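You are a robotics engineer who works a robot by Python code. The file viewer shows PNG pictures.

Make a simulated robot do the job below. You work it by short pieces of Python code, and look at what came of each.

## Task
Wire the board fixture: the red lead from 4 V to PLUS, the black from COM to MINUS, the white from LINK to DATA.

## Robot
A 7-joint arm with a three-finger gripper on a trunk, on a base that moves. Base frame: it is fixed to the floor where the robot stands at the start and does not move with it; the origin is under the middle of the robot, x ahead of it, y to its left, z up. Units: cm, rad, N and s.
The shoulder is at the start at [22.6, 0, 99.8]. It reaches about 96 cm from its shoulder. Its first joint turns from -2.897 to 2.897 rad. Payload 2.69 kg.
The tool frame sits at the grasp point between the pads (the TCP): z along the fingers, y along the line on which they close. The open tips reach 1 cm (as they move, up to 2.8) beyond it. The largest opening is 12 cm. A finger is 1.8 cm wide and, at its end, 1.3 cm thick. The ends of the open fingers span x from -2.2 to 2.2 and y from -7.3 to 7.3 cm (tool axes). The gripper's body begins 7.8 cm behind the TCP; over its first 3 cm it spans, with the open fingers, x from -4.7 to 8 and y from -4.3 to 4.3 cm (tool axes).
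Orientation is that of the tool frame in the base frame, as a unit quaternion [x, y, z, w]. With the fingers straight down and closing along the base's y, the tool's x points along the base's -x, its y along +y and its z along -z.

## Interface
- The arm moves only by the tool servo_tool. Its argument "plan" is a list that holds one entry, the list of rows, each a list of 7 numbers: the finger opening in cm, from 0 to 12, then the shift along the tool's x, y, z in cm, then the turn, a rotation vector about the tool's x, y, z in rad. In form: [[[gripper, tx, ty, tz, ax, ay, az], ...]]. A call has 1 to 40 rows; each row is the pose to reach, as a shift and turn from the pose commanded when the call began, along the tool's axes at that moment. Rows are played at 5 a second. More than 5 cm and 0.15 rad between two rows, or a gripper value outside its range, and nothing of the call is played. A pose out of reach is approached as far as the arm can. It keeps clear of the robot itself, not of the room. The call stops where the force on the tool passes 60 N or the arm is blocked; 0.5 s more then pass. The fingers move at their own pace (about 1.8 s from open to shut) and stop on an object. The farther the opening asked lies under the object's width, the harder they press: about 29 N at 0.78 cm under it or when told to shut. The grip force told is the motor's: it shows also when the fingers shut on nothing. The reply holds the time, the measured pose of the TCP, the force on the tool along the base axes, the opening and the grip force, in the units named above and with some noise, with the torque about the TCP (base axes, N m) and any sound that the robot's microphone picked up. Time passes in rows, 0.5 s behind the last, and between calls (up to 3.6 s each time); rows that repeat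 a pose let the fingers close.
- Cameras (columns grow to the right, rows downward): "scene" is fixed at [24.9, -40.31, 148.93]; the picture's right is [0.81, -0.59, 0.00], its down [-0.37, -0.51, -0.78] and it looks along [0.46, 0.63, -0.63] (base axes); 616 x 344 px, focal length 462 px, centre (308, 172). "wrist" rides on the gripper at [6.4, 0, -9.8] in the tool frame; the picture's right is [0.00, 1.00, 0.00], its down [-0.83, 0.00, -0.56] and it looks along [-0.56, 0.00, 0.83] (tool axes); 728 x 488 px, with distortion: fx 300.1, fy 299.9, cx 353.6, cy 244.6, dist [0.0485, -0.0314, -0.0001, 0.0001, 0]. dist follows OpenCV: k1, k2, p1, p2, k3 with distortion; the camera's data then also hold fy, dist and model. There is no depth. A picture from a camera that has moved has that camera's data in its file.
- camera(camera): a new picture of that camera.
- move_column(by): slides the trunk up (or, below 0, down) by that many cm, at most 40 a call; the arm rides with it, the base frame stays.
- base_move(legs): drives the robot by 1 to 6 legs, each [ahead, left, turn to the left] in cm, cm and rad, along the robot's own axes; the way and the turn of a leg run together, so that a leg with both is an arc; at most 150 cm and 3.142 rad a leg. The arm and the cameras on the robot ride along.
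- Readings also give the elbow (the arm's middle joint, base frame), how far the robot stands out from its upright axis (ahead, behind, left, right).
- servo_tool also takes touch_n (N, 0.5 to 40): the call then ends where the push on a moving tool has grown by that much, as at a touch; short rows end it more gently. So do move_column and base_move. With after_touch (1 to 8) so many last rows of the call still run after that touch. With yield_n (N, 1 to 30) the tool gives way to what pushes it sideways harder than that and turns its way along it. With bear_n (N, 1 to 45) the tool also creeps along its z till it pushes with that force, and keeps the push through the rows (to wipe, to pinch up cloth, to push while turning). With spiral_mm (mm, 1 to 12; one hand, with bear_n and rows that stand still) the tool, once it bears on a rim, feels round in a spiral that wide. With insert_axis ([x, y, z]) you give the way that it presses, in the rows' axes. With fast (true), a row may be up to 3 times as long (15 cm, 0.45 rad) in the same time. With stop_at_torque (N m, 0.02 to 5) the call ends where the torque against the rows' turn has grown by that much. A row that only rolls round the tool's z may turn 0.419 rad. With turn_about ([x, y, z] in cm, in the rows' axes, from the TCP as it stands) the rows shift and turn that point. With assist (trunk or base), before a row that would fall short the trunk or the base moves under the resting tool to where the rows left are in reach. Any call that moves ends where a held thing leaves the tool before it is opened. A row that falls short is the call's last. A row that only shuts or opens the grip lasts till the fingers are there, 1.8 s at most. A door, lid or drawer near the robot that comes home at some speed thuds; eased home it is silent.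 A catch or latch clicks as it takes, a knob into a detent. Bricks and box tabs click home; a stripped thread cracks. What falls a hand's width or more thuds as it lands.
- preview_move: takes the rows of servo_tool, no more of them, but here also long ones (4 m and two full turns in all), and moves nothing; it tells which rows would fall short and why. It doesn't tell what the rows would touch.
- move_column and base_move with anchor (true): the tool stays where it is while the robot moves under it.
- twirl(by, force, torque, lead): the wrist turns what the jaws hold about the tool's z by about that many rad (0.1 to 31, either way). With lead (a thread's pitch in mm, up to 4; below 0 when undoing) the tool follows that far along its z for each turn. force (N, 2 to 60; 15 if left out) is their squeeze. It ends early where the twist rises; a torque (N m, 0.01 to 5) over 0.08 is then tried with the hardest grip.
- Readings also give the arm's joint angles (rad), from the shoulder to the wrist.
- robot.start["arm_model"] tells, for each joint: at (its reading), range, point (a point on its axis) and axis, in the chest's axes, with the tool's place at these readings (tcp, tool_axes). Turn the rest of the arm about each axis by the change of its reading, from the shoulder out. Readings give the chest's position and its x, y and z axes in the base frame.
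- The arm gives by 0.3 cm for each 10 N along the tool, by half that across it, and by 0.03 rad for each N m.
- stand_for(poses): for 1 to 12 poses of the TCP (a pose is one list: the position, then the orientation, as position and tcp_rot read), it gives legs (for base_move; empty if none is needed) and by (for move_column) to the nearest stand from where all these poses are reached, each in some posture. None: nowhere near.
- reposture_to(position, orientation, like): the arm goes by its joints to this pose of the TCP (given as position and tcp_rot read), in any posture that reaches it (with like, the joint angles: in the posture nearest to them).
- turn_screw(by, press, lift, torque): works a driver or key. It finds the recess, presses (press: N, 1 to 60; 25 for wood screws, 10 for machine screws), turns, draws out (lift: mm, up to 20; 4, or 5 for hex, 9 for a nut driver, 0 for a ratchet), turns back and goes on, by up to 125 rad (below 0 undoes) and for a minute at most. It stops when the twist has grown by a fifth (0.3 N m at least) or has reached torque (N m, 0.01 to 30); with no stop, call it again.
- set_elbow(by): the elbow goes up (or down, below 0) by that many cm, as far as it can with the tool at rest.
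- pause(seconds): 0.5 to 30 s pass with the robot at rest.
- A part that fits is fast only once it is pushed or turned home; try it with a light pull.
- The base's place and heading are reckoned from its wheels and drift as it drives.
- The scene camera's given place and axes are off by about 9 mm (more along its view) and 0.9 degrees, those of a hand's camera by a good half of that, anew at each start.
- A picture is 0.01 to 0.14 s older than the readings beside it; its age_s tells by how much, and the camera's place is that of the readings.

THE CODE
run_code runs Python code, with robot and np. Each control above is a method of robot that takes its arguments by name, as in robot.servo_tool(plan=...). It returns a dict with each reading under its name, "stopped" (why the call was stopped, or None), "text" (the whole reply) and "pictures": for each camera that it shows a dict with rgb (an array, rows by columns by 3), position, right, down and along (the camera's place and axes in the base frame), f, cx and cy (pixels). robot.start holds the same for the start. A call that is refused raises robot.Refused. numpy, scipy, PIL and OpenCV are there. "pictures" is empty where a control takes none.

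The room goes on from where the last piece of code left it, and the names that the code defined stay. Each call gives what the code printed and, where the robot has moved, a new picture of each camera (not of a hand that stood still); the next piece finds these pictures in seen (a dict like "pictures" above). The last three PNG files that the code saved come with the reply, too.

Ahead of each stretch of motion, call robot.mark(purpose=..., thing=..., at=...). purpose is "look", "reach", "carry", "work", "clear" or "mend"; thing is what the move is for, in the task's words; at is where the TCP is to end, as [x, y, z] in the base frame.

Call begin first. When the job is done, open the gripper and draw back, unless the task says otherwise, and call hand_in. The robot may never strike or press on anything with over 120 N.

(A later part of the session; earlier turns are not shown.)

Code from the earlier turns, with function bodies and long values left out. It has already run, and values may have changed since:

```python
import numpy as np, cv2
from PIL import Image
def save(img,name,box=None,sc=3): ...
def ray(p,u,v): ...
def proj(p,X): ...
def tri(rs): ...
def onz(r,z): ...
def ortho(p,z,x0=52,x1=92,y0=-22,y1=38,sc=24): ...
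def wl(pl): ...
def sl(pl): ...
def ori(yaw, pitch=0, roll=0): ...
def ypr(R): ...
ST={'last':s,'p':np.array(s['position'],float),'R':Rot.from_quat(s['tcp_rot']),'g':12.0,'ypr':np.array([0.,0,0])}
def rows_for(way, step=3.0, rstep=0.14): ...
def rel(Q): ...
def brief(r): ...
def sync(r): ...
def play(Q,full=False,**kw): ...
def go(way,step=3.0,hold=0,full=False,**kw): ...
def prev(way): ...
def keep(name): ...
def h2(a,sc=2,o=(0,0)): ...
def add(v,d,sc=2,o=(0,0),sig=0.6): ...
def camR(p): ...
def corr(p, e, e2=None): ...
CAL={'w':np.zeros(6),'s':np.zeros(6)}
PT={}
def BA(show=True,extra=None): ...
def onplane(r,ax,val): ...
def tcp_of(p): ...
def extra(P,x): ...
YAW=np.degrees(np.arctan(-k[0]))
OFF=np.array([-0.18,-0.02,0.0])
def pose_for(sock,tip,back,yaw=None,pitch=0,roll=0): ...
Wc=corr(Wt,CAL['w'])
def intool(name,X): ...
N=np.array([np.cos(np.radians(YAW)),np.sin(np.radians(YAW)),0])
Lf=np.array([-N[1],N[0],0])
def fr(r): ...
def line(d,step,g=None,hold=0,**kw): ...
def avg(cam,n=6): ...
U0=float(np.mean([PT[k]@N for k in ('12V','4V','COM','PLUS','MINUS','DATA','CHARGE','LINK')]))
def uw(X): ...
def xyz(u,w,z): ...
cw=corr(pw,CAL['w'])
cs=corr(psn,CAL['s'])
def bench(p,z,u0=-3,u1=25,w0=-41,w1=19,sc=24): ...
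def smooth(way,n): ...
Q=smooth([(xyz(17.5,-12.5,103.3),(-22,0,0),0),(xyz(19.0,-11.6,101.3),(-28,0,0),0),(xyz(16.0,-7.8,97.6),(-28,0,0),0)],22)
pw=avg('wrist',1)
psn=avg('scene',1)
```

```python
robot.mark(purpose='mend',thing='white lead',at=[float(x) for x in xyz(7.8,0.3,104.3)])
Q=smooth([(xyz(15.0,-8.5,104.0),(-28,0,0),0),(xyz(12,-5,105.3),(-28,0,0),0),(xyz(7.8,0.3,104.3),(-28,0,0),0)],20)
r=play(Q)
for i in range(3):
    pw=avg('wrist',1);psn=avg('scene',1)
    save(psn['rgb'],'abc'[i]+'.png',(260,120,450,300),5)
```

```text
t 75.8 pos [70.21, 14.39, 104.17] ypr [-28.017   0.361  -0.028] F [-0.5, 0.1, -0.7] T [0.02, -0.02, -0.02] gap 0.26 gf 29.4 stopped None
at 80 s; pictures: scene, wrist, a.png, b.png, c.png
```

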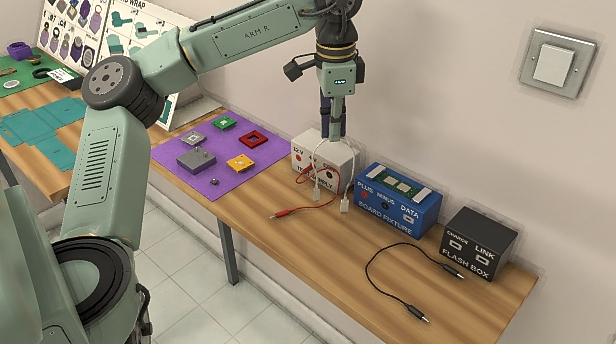

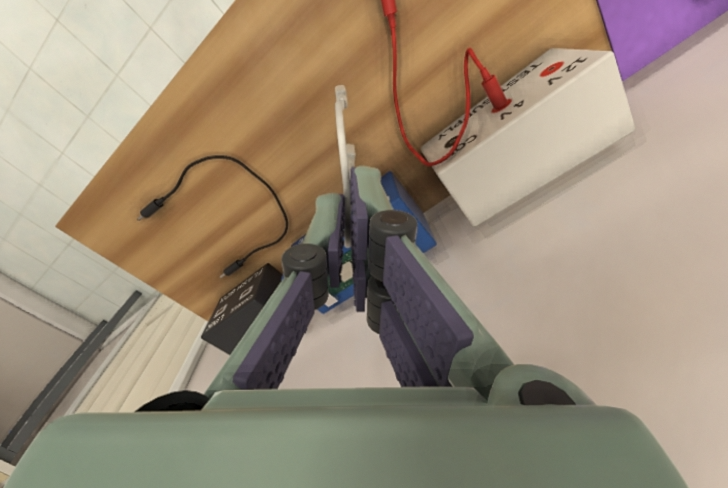

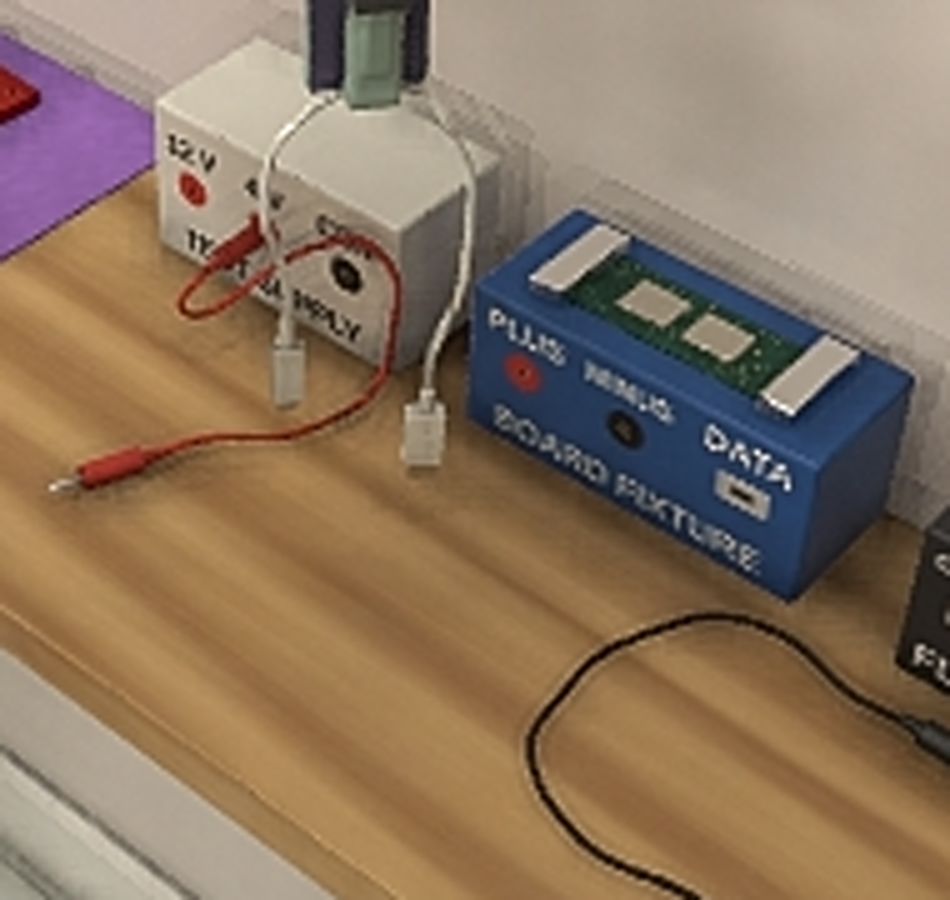

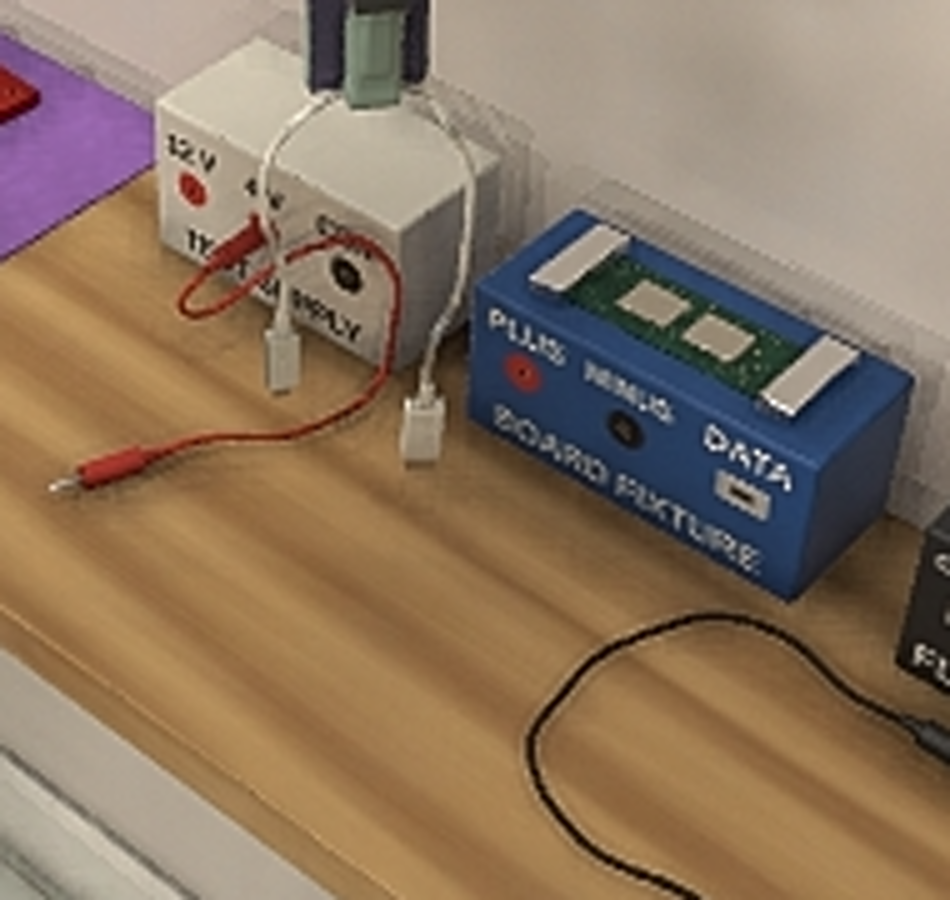

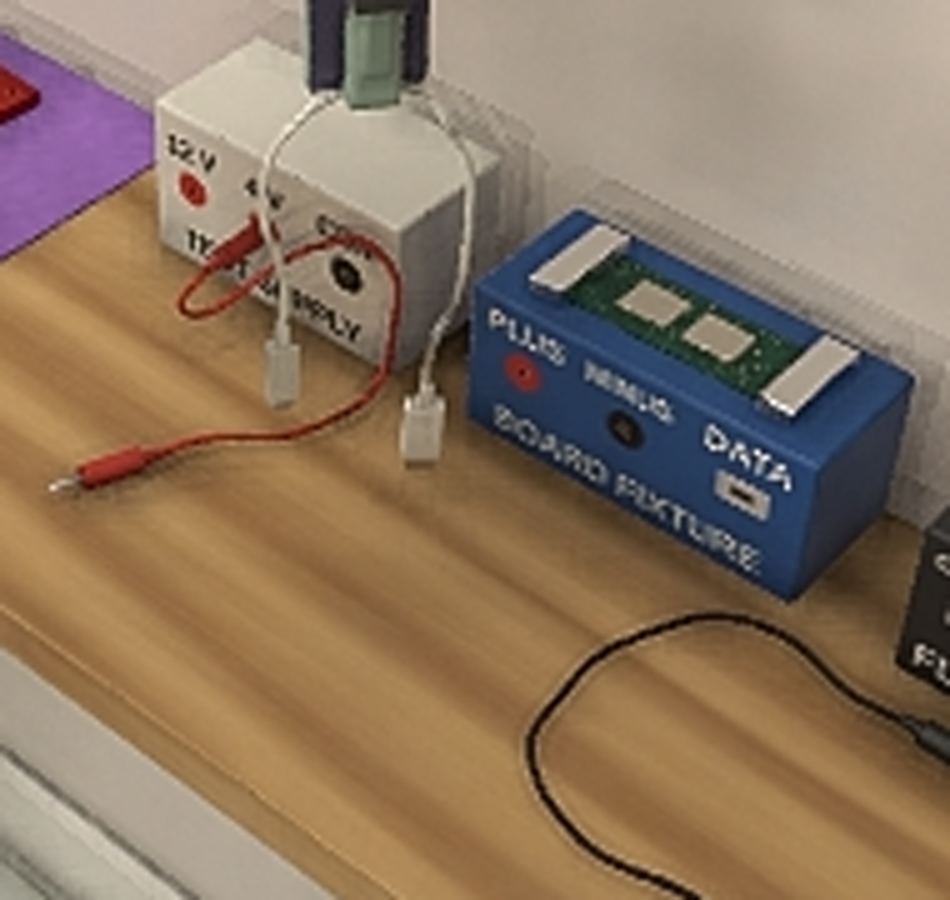

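```python
X,e=tri([ray(corr(psn,CAL['s']),*h2((420,465),5,(260,120))),ray(corr(pw,CAL['w']),351,146)]);print(uw(X),e)
robot.mark(purpose='mend',thing='white lead',at=[float(x) for x in xyz(17.3,-10.7,82.8)])
r=go([(xyz(8.3,-0.3,102.0),(-28,0,0),0),(xyz(11,-3.5,99.8),(-28,0,0),0),(xyz(14.0,-7,95.3),(-28,0,0),0),(xyz(16.3,-9.6,89.5),(-28,0,0),0)],step=1.3)
pw=avg('wrist',1);psn=avg('scene',1)
save(psn['rgb'],'b.png',(260,150,450,330),7)
```

```text
[ 5.396 -1.118 82.052] [0.1, 0.1]
t 83.2 pos [63.82, 2.84, 89.48] ypr [-28.017   0.361  -0.028] F [-0.5, 0.2, -0.3] T [0.02, -0.02, 0.01] gap 0.26 gf 29.4 stopped None
at 83 s; pictures: scene, wrist, b.png
```

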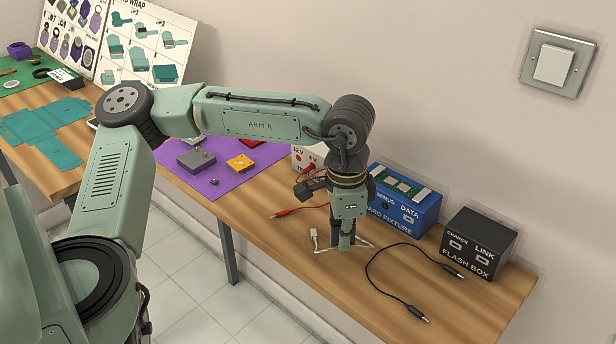

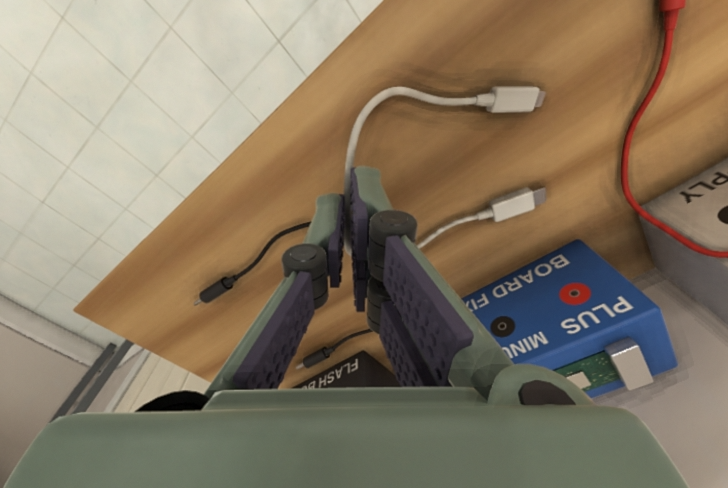

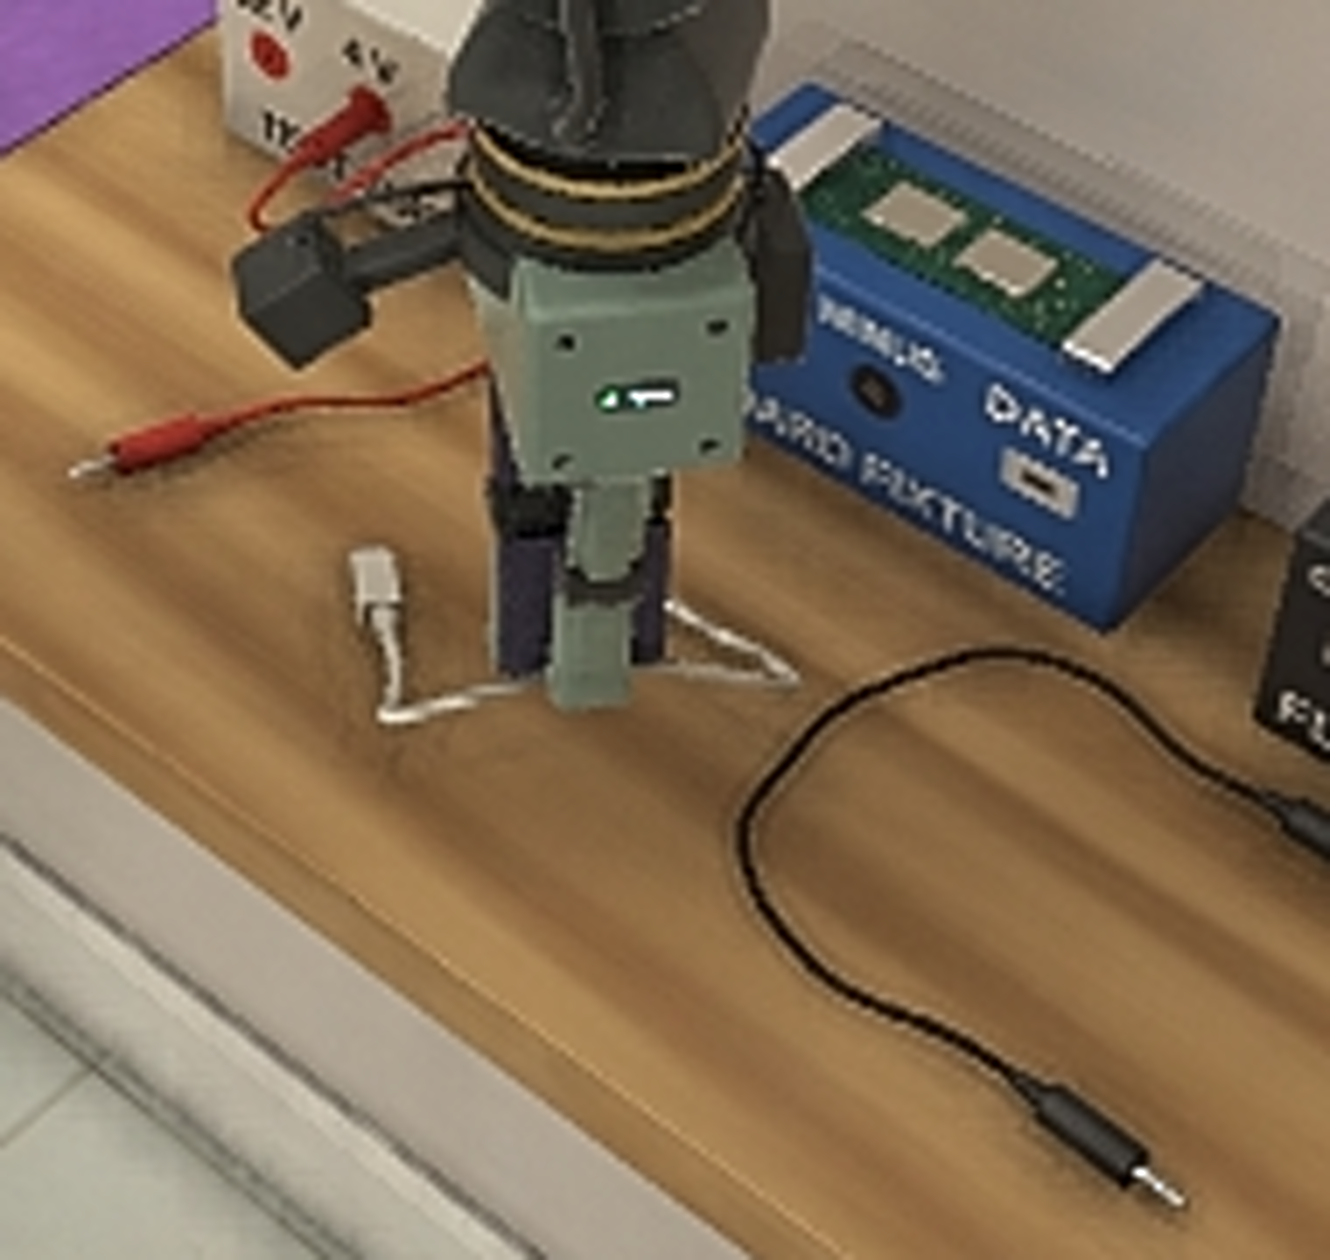

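```python
cs=corr(psn,CAL['s']);cw=corr(pw,CAL['w'])
X,e=tri([ray(cs,*h2((385,717),7,(260,150))),ray(cw,385,93)]);print('A corner',uw(X),e)
for z in (82,84,86): print(z,uw(onz(ray(cs,*h2((797,682),7,(260,150))),z)))
print('A tip',uw(onz(ray(cw,545,98),80.35)),'B tip',uw(onz(ray(cw,546,195),80.4)),'B rear',uw(onz(ray(cw,492,211),80.8)))
```

```text
A corner [18.672 -5.138 83.869] [0.07, 0.07]
82 [  8.821 -11.546  82.   ]
84 [ 10.397 -12.518  84.   ]
86 [ 11.974 -13.489  86.   ]
A tip [11.831  1.952 80.35 ] B tip [ 5.601 -0.181 80.4  ] B rear [ 7.116 -3.663 80.8  ]
at 83 s; pictures: none, as the robot has not moved
```

```python
robot.mark(purpose='mend',thing='white lead',at=[float(x) for x in xyz(16.0,-8.0,82.9)])
r=go([(xyz(16.1,-8.6,86),(-17,0,0),0),(xyz(16.0,-8.0,82.9),(-12,0,0),0)],step=1.3)
robot.mark(purpose='clear',thing='white lead',at=[float(x) for x in xyz(15.5,-6,88)])
q=np.r_[ST['p']+[0,0,0.1],ST['ypr'],1.6]
Q=np.array([q]*3);r=play(Q)
r=go([(xyz(16,-7.8,86),(-14,0,0),1.8),(xyz(14,-1,92),(-75,0,0),2.6)],step=3)
pw=keep('r2a');psn=avg('scene',1)
save(psn['rgb'],'b.png',(250,150,450,330),7)
Image.fromarray(bench(corr(pw,CAL['w']),80.5)).save('a.png')
print(r['text'])
```

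```text
t 85.0 pos [63.78, 4.42, 82.85] ypr [-12.06    0.138  -0.216] F [1.4, -1.1, 4.1] T [-0.02, 0.04, 0.0] gap 0.26 gf 29.0 stopped None
t 86.5 pos [63.79, 4.42, 82.85] ypr [-12.06    0.138  -0.216] F [-0.2, -0.9, 0.2] T [-0.02, -0.02, 0.0] gap 1.57 gf 0.1 stopped None
t 89.7 pos [64.58, 11.8, 91.76] ypr [-75.137   0.321  -0.042] F [-0.2, 0.1, -0.3] T [0.02, 0.03, 0.04] gap 2.48 gf 0.0 stopped None
t: 89.7
position: [64.58, 11.8, 91.76]
tcp_rot: [0.61, 0.793, -0.002, 0.002]
force: [-0.2, 0.1, -0.3]
ft_torque: [0.02, 0.03, 0.04]
finger_gap: 2.48
gripper_force: 0.0
joint angles: [-1.293, 1.796, 1.309, 1.951, -1.885, -1.719, 0.599]
elbow: [35.71, 32.52, 108.89]
joints allow a turn about the tool's z of: [2.443, -1.745]
trunk travel left (down, up): [-57.8, 3.5]
robot x, y, heading: [-0.15, -0.3, -0.0]
stands out: [69.6, 30.6, 39.8, 30.6]
chest position: [12.59, 0.09, 100.04]
chest axes: [[1.0, 0.0, 0.0], [0.0, 1.0, -0.0001], [0.0, 0.0001, 1.0]]
at 90 s; pictures: scene, wrist, b.png, a.png
```

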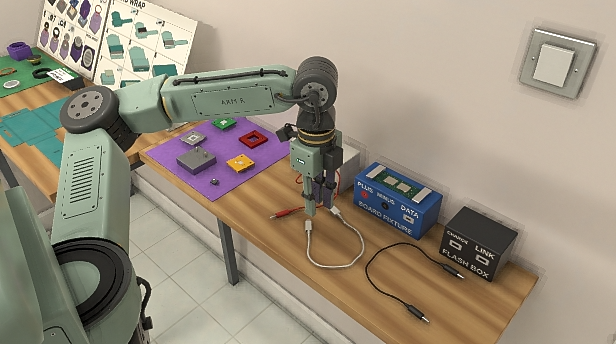

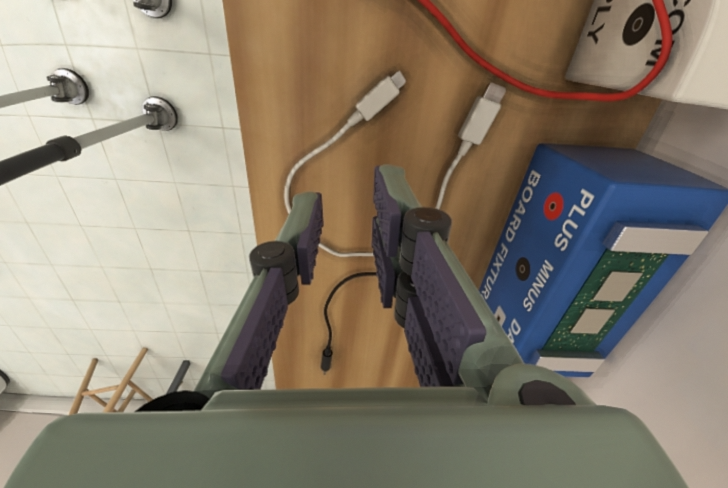

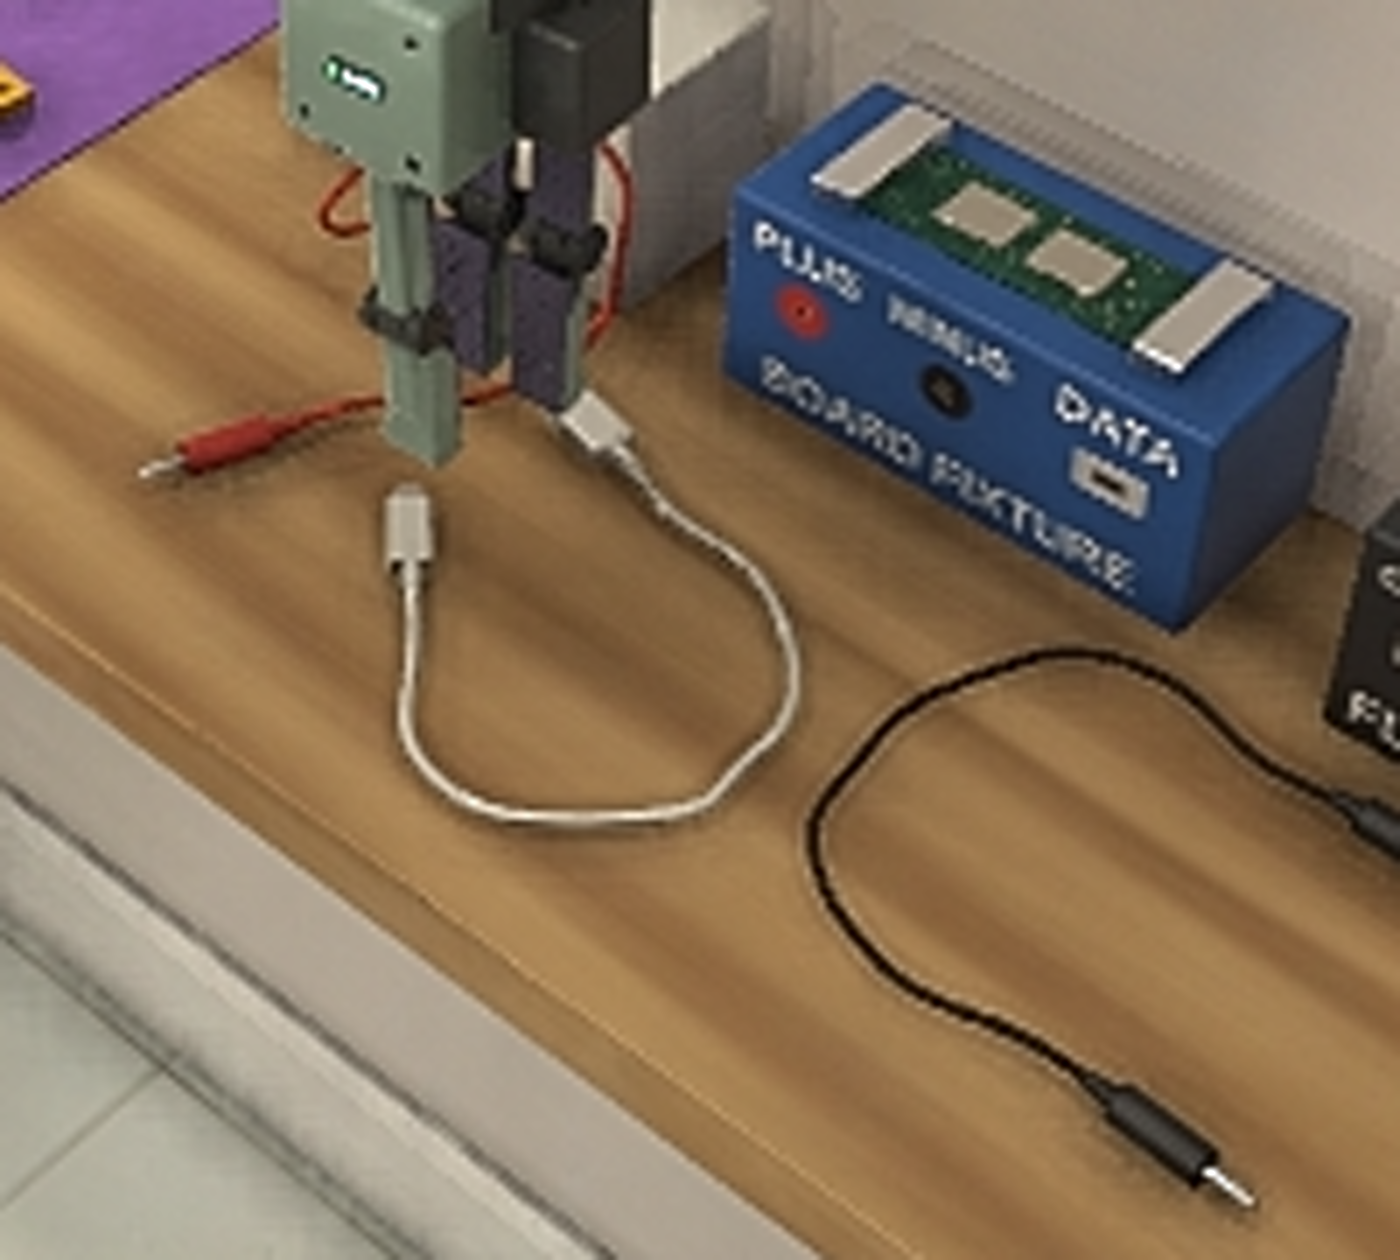

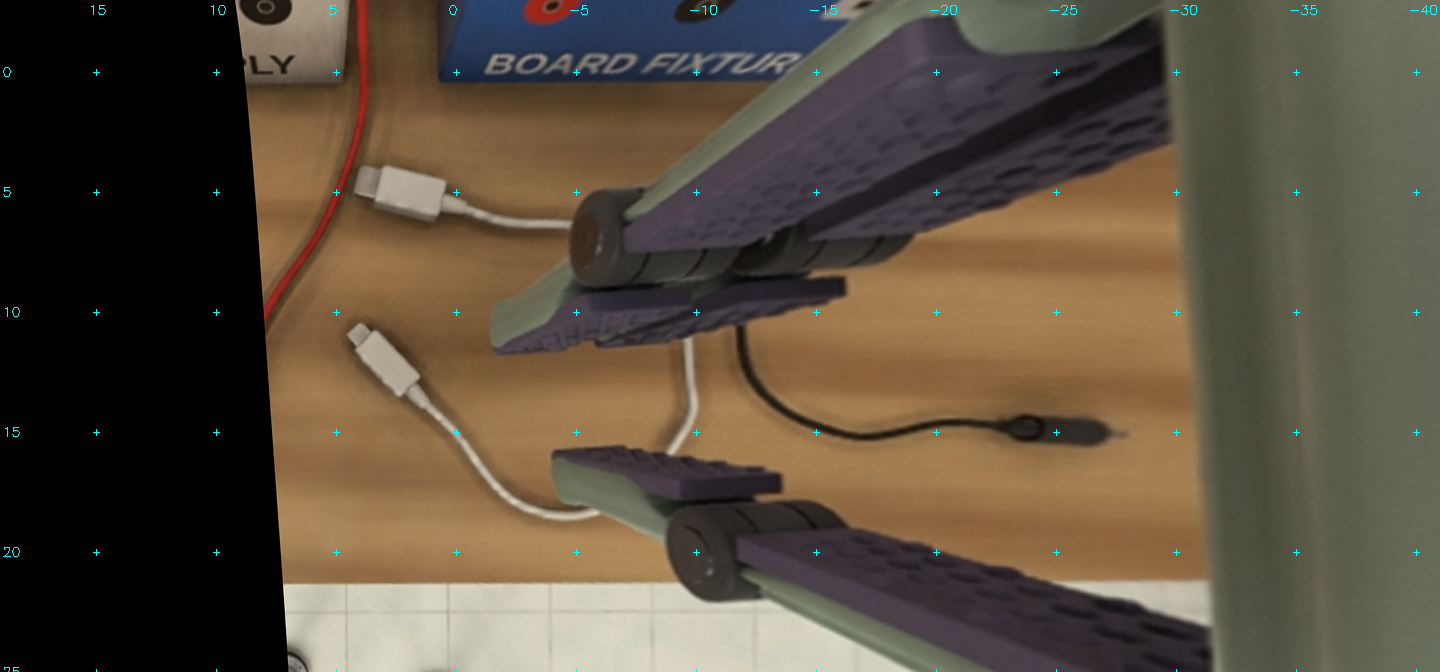

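```python
tg=xyz(12.0,9.4,87)+OFF
robot.mark(purpose='reach',thing='red lead',at=[float(tg[0]),float(tg[1]),82.8])
r=go([(xyz(12.8,6,91),(-140,0,0),2.6),(tg,(-188,0,0),2.6)],step=3,hold=1)
pw=keep('r2b');psn=avg('scene',3)
save(pw['rgb'],'a.png',(260,80,440,300),5)
save(psn['rgb'],'b.png',(255,180,325,240),14)
Image.fromarray(bench(corr(pw,CAL['w']),80.6,8,18,5,15,100)).save('c.png')
```

```text
t 93.1 pos [64.08, 22.37, 86.78] ypr [171.976  -0.229  -0.016] F [-0.2, -0.6, -0.5] T [-0.01, -0.01, -0.01] gap 2.48 gf 0.0 stopped None
at 93 s; pictures: scene, wrist, a.png, b.png, c.png
```

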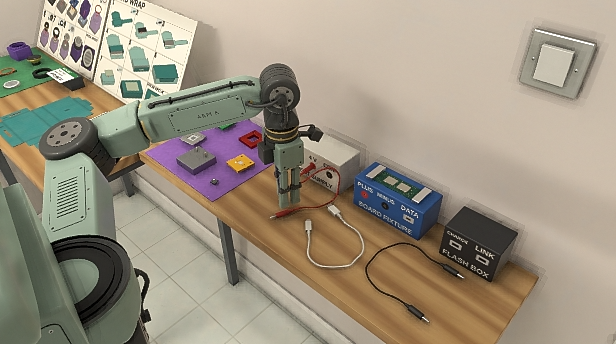

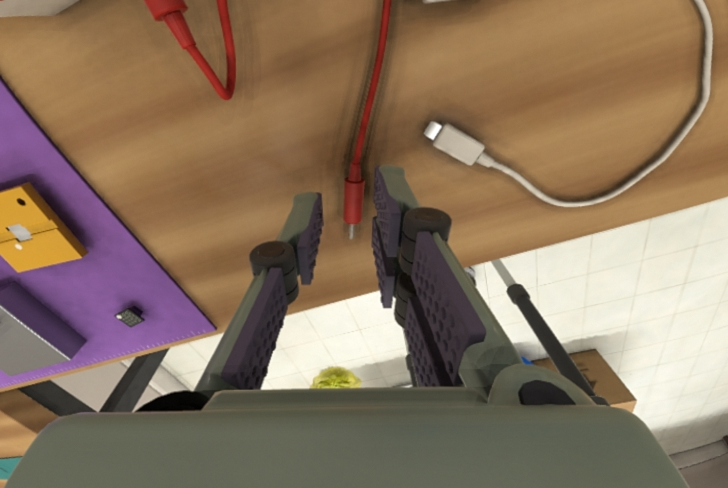

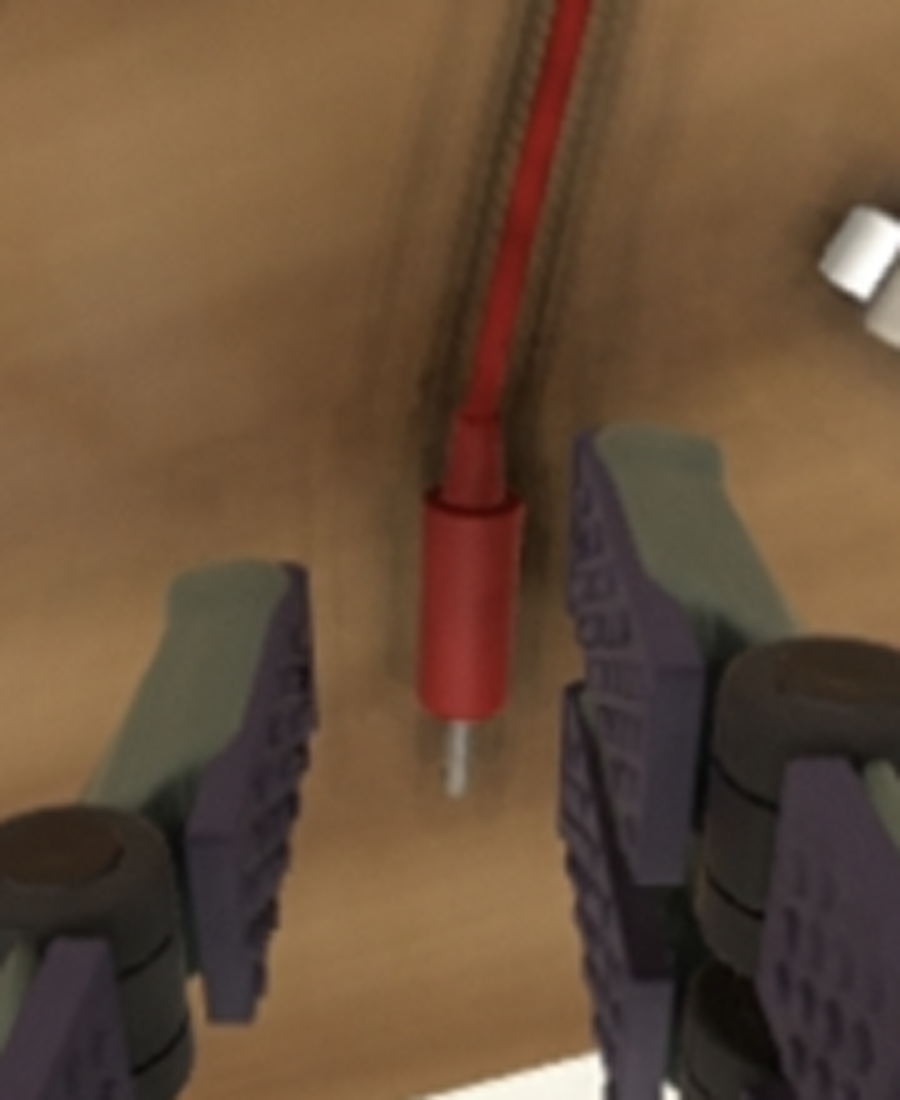

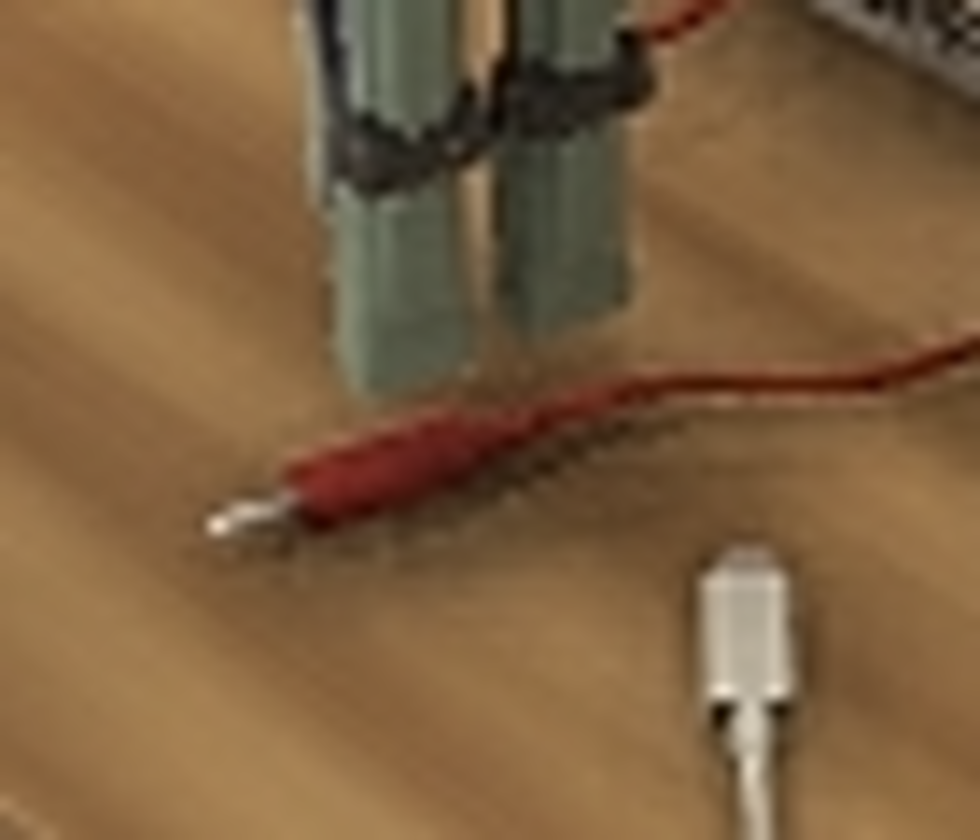

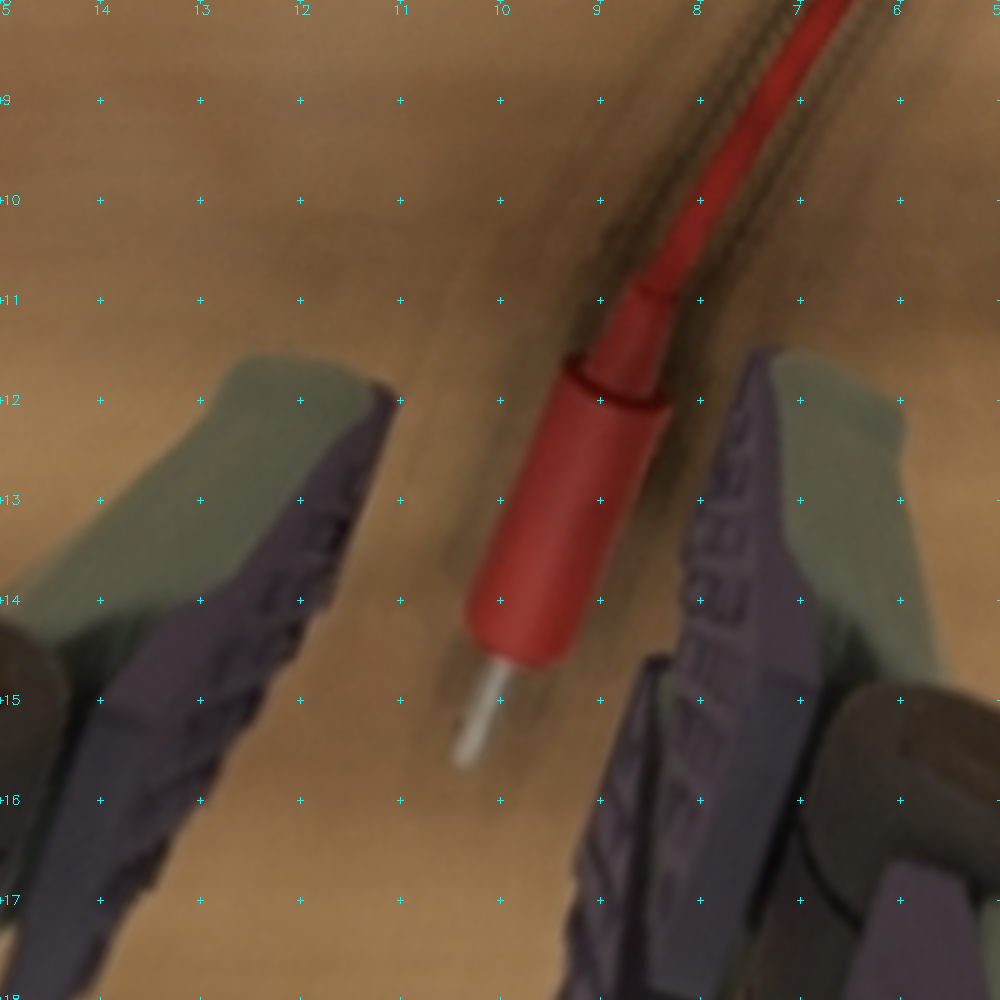

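```python
def plug_pose(p,rear,tip,z,ahead=0.4):
    c=corr(p,CAL['w']);a=onz(ray(c,*rear),z);b=onz(ray(c,*tip),z);d=(b-a);L=np.linalg.norm(d);d/=L
    yaw=np.degrees(np.arctan2(d[1],d[0]));yaw+=360*np.round((ST['ypr'][0]-yaw)/360)
    print('rear',uw(a),'tip',uw(b),'len',round(L,2),'yaw',round(yaw,1));return a+ahead*d,yaw
def tool_pts(d,z,sc=5,o=(260,100)):
    for k,a in d.items(): print(k,onplane(ray(Wc,*h2(a,sc,o)),2,z))
X,yaw=plug_pose(pw,h2((474,500),5,(260,80)),h2((455,797),5,(260,80)),80.6)
print('cmd-pic',ST['p']-tcp_of(pw)[0])
tg=X+OFF;tg[2]=82.88
r=go([(tg+[0,0,1.6],(yaw,0,0),2.6),(tg,(yaw,0,0),2.6)],step=1.0,touch_n=5)
pw=keep('r2c');save(pw['rgb'],'a.png',(260,100,440,320),5);print(tcp_of(pw)[0],ST['p'])
```

```text
rear [11.837  8.825 80.6  ] tip [15.669 10.402 80.6  ] len 4.14 yaw -191.1
cmd-pic [-0.317  0.119  0.099]
t 95.1 pos [64.09, 22.03, 82.86] ypr [168.864  -0.228  -0.022] F [0.8, 0.8, 2.6] T [-0.06, 0.03, 0.06] gap 2.48 gf 0.1 stopped None
[64.263 21.882 82.818] [63.858 21.946 82.88 ]
at 95 s; pictures: scene, wrist, a.png
```

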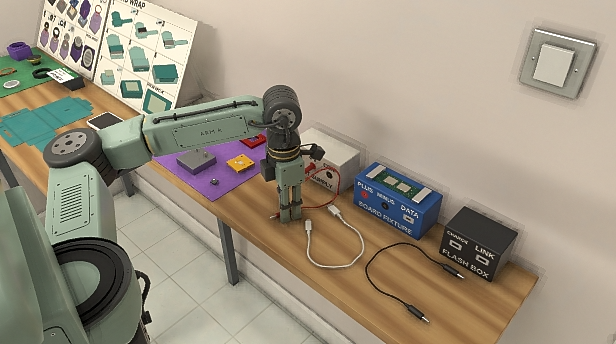

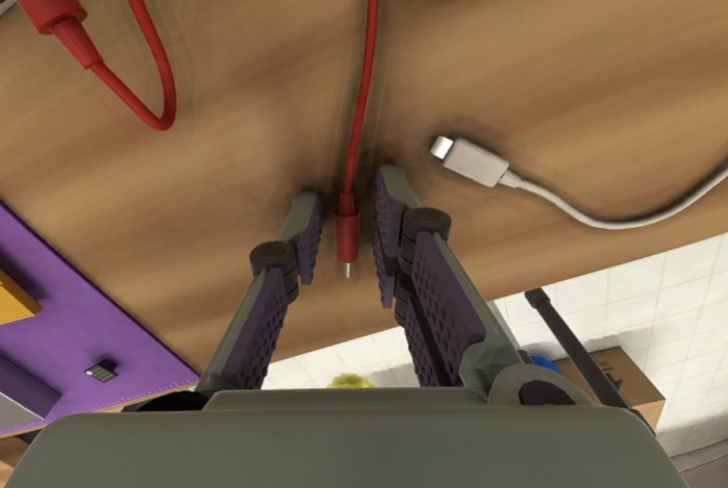

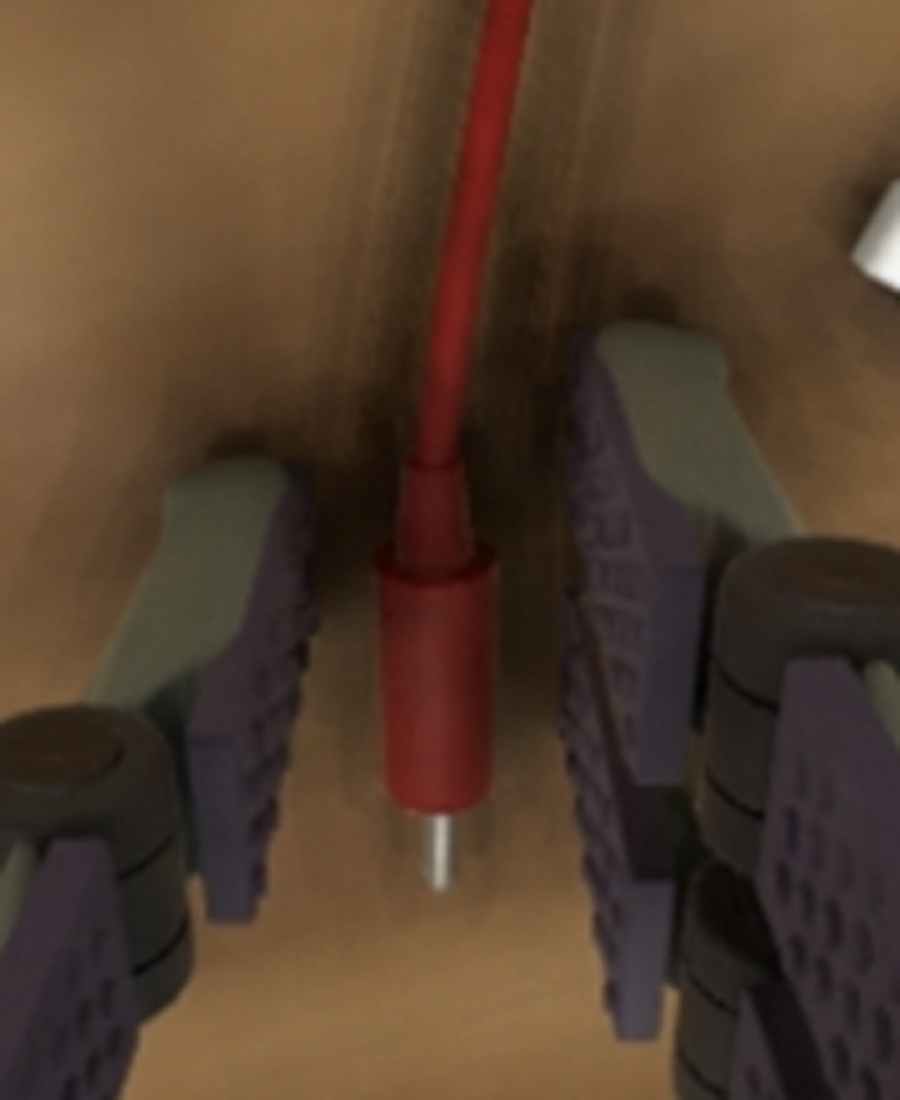

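```python
tool_pts({'rear':(436,562),'tip':(440,889)},2.22)
def shut(shift,dz=0.0,g0=None):
    p0=ST['p']+ST['R'].apply([shift[0],shift[1],0]);g0=ST['g'] if g0 is None else g0
    Q=np.array([np.r_[p0+[0,0,0.1],ST['ypr'],g0]]+[np.r_[p0+[0,0,0.05],ST['ypr'],0]]+[np.r_[p0+[0,0,dz],ST['ypr'],0]]*4)
    return play(Q)
r=shut((-0.15,0),0.0)
pw=keep('r2d');save(pw['rgb'],'a.png',(280,140,420,300),7);print(tcp_of(pw)[0],ST['p'])
```

```text
rear [ 0.145 -0.053  2.22 ]
tip [-3.89  -0.033  2.22 ]
t 96.8 pos [63.73, 21.89, 82.87] ypr [168.864  -0.114  -0.011] F [-0.4, -0.6, 1.9] T [0.0, 0.05, -0.02] gap 1.2 gf 29.0 stopped None
[64.148 21.995 82.761] [63.711 21.975 82.88 ]
at 97 s; pictures: scene, wrist, a.png
```

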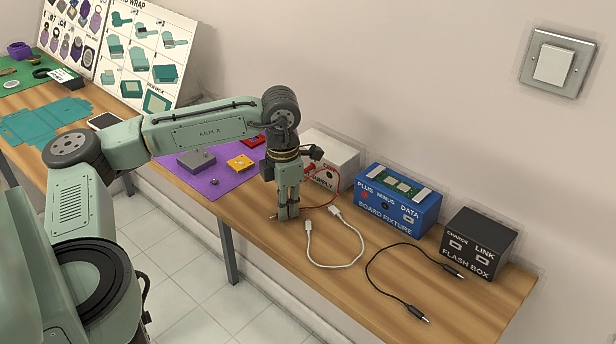

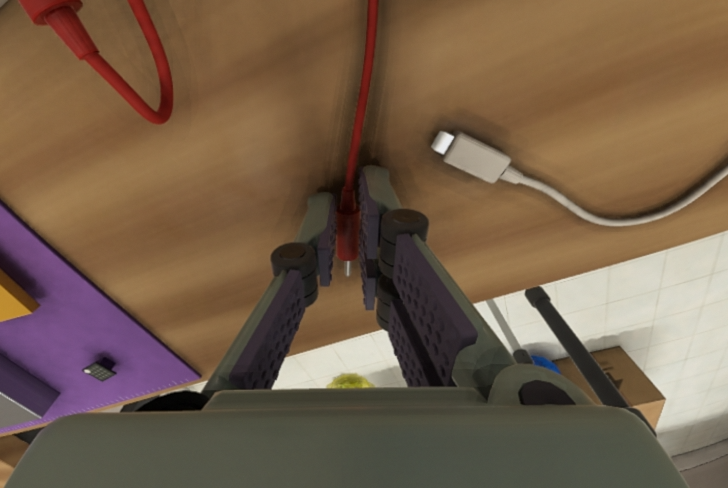

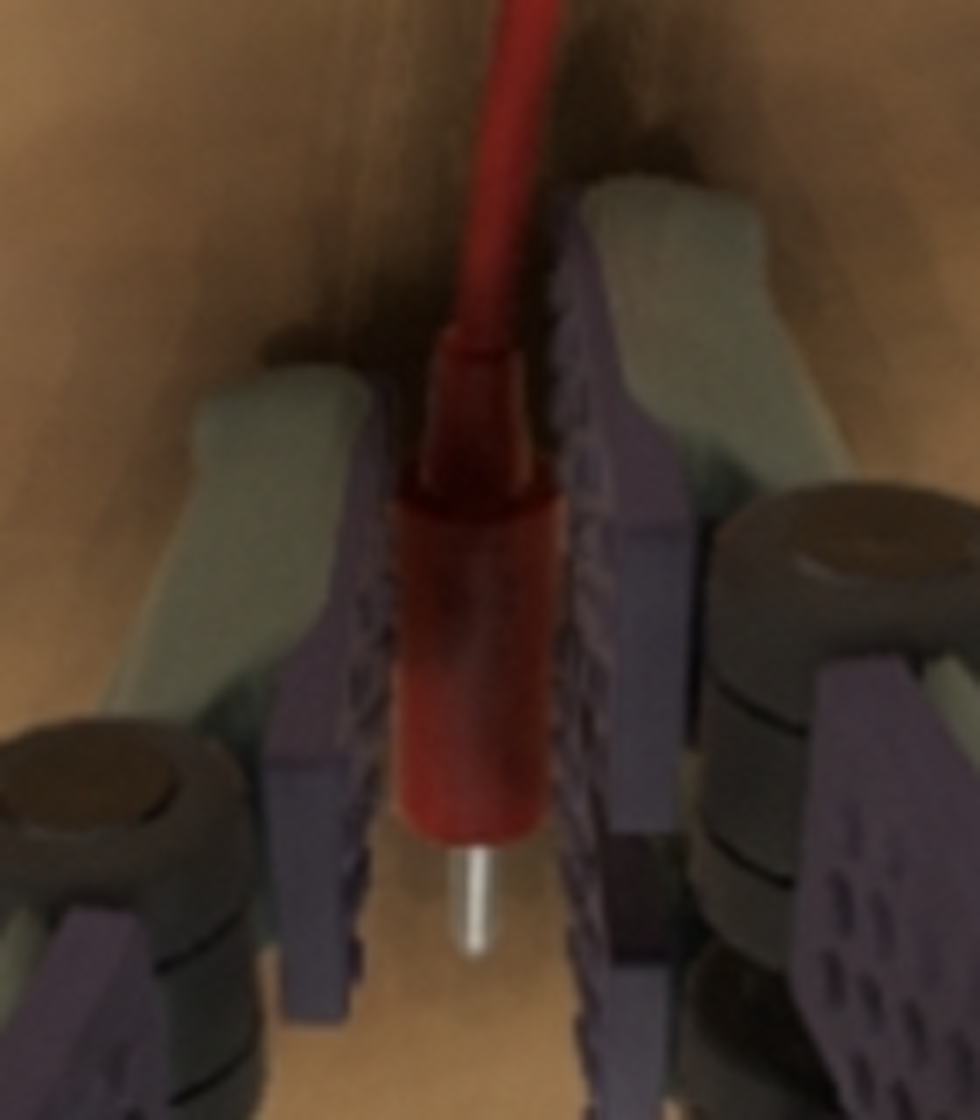

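```python
tip=onplane(ray(Wc,*h2((474,957),7,(280,140))),2,2.22);print(tip)
P1=pose_for(PT['PLUS'],tip,1.0);print(uw(P1))
robot.mark(purpose='carry',thing='red lead',at=[float(x) for x in P1])
r=go([(xyz(13.5,8.5,87.5),(-185,0,0),0),(xyz(18,1,91.5),(-150,0,0),0),(xyz(19.5,-9.5,91.5),(-100,0,0),0),(xyz(14,-7.5,90),(-40,0,0),0),(xyz(8,-3,88),(4,0,0),0),(P1,(YAW,0,0),0)],step=2.6,hold=1)
p=keep('p2');save(p['rgb'],'a.png',(290,190,410,330),8)
save(robot.camera(camera='scene')['pictures']['scene']['rgb'],'b.png',(260,130,440,300),6)
print(tcp_of(p)[0],ST['p'])
```

```text
[-3.811 -0.05   2.22 ]
[ 4.94  -2.259 86.572]
t 103.4 pos [73.45, 12.38, 86.42] ypr [11.478  0.239  0.091] F [-0.9, -0.7, -0.5] T [0.0, 0.0, -0.01] gap 1.2 gf 29.2 stopped None
[73.552 12.352 86.53 ] [73.367 12.375 86.572]
at 103 s; pictures: scene, wrist, a.png, b.png
```

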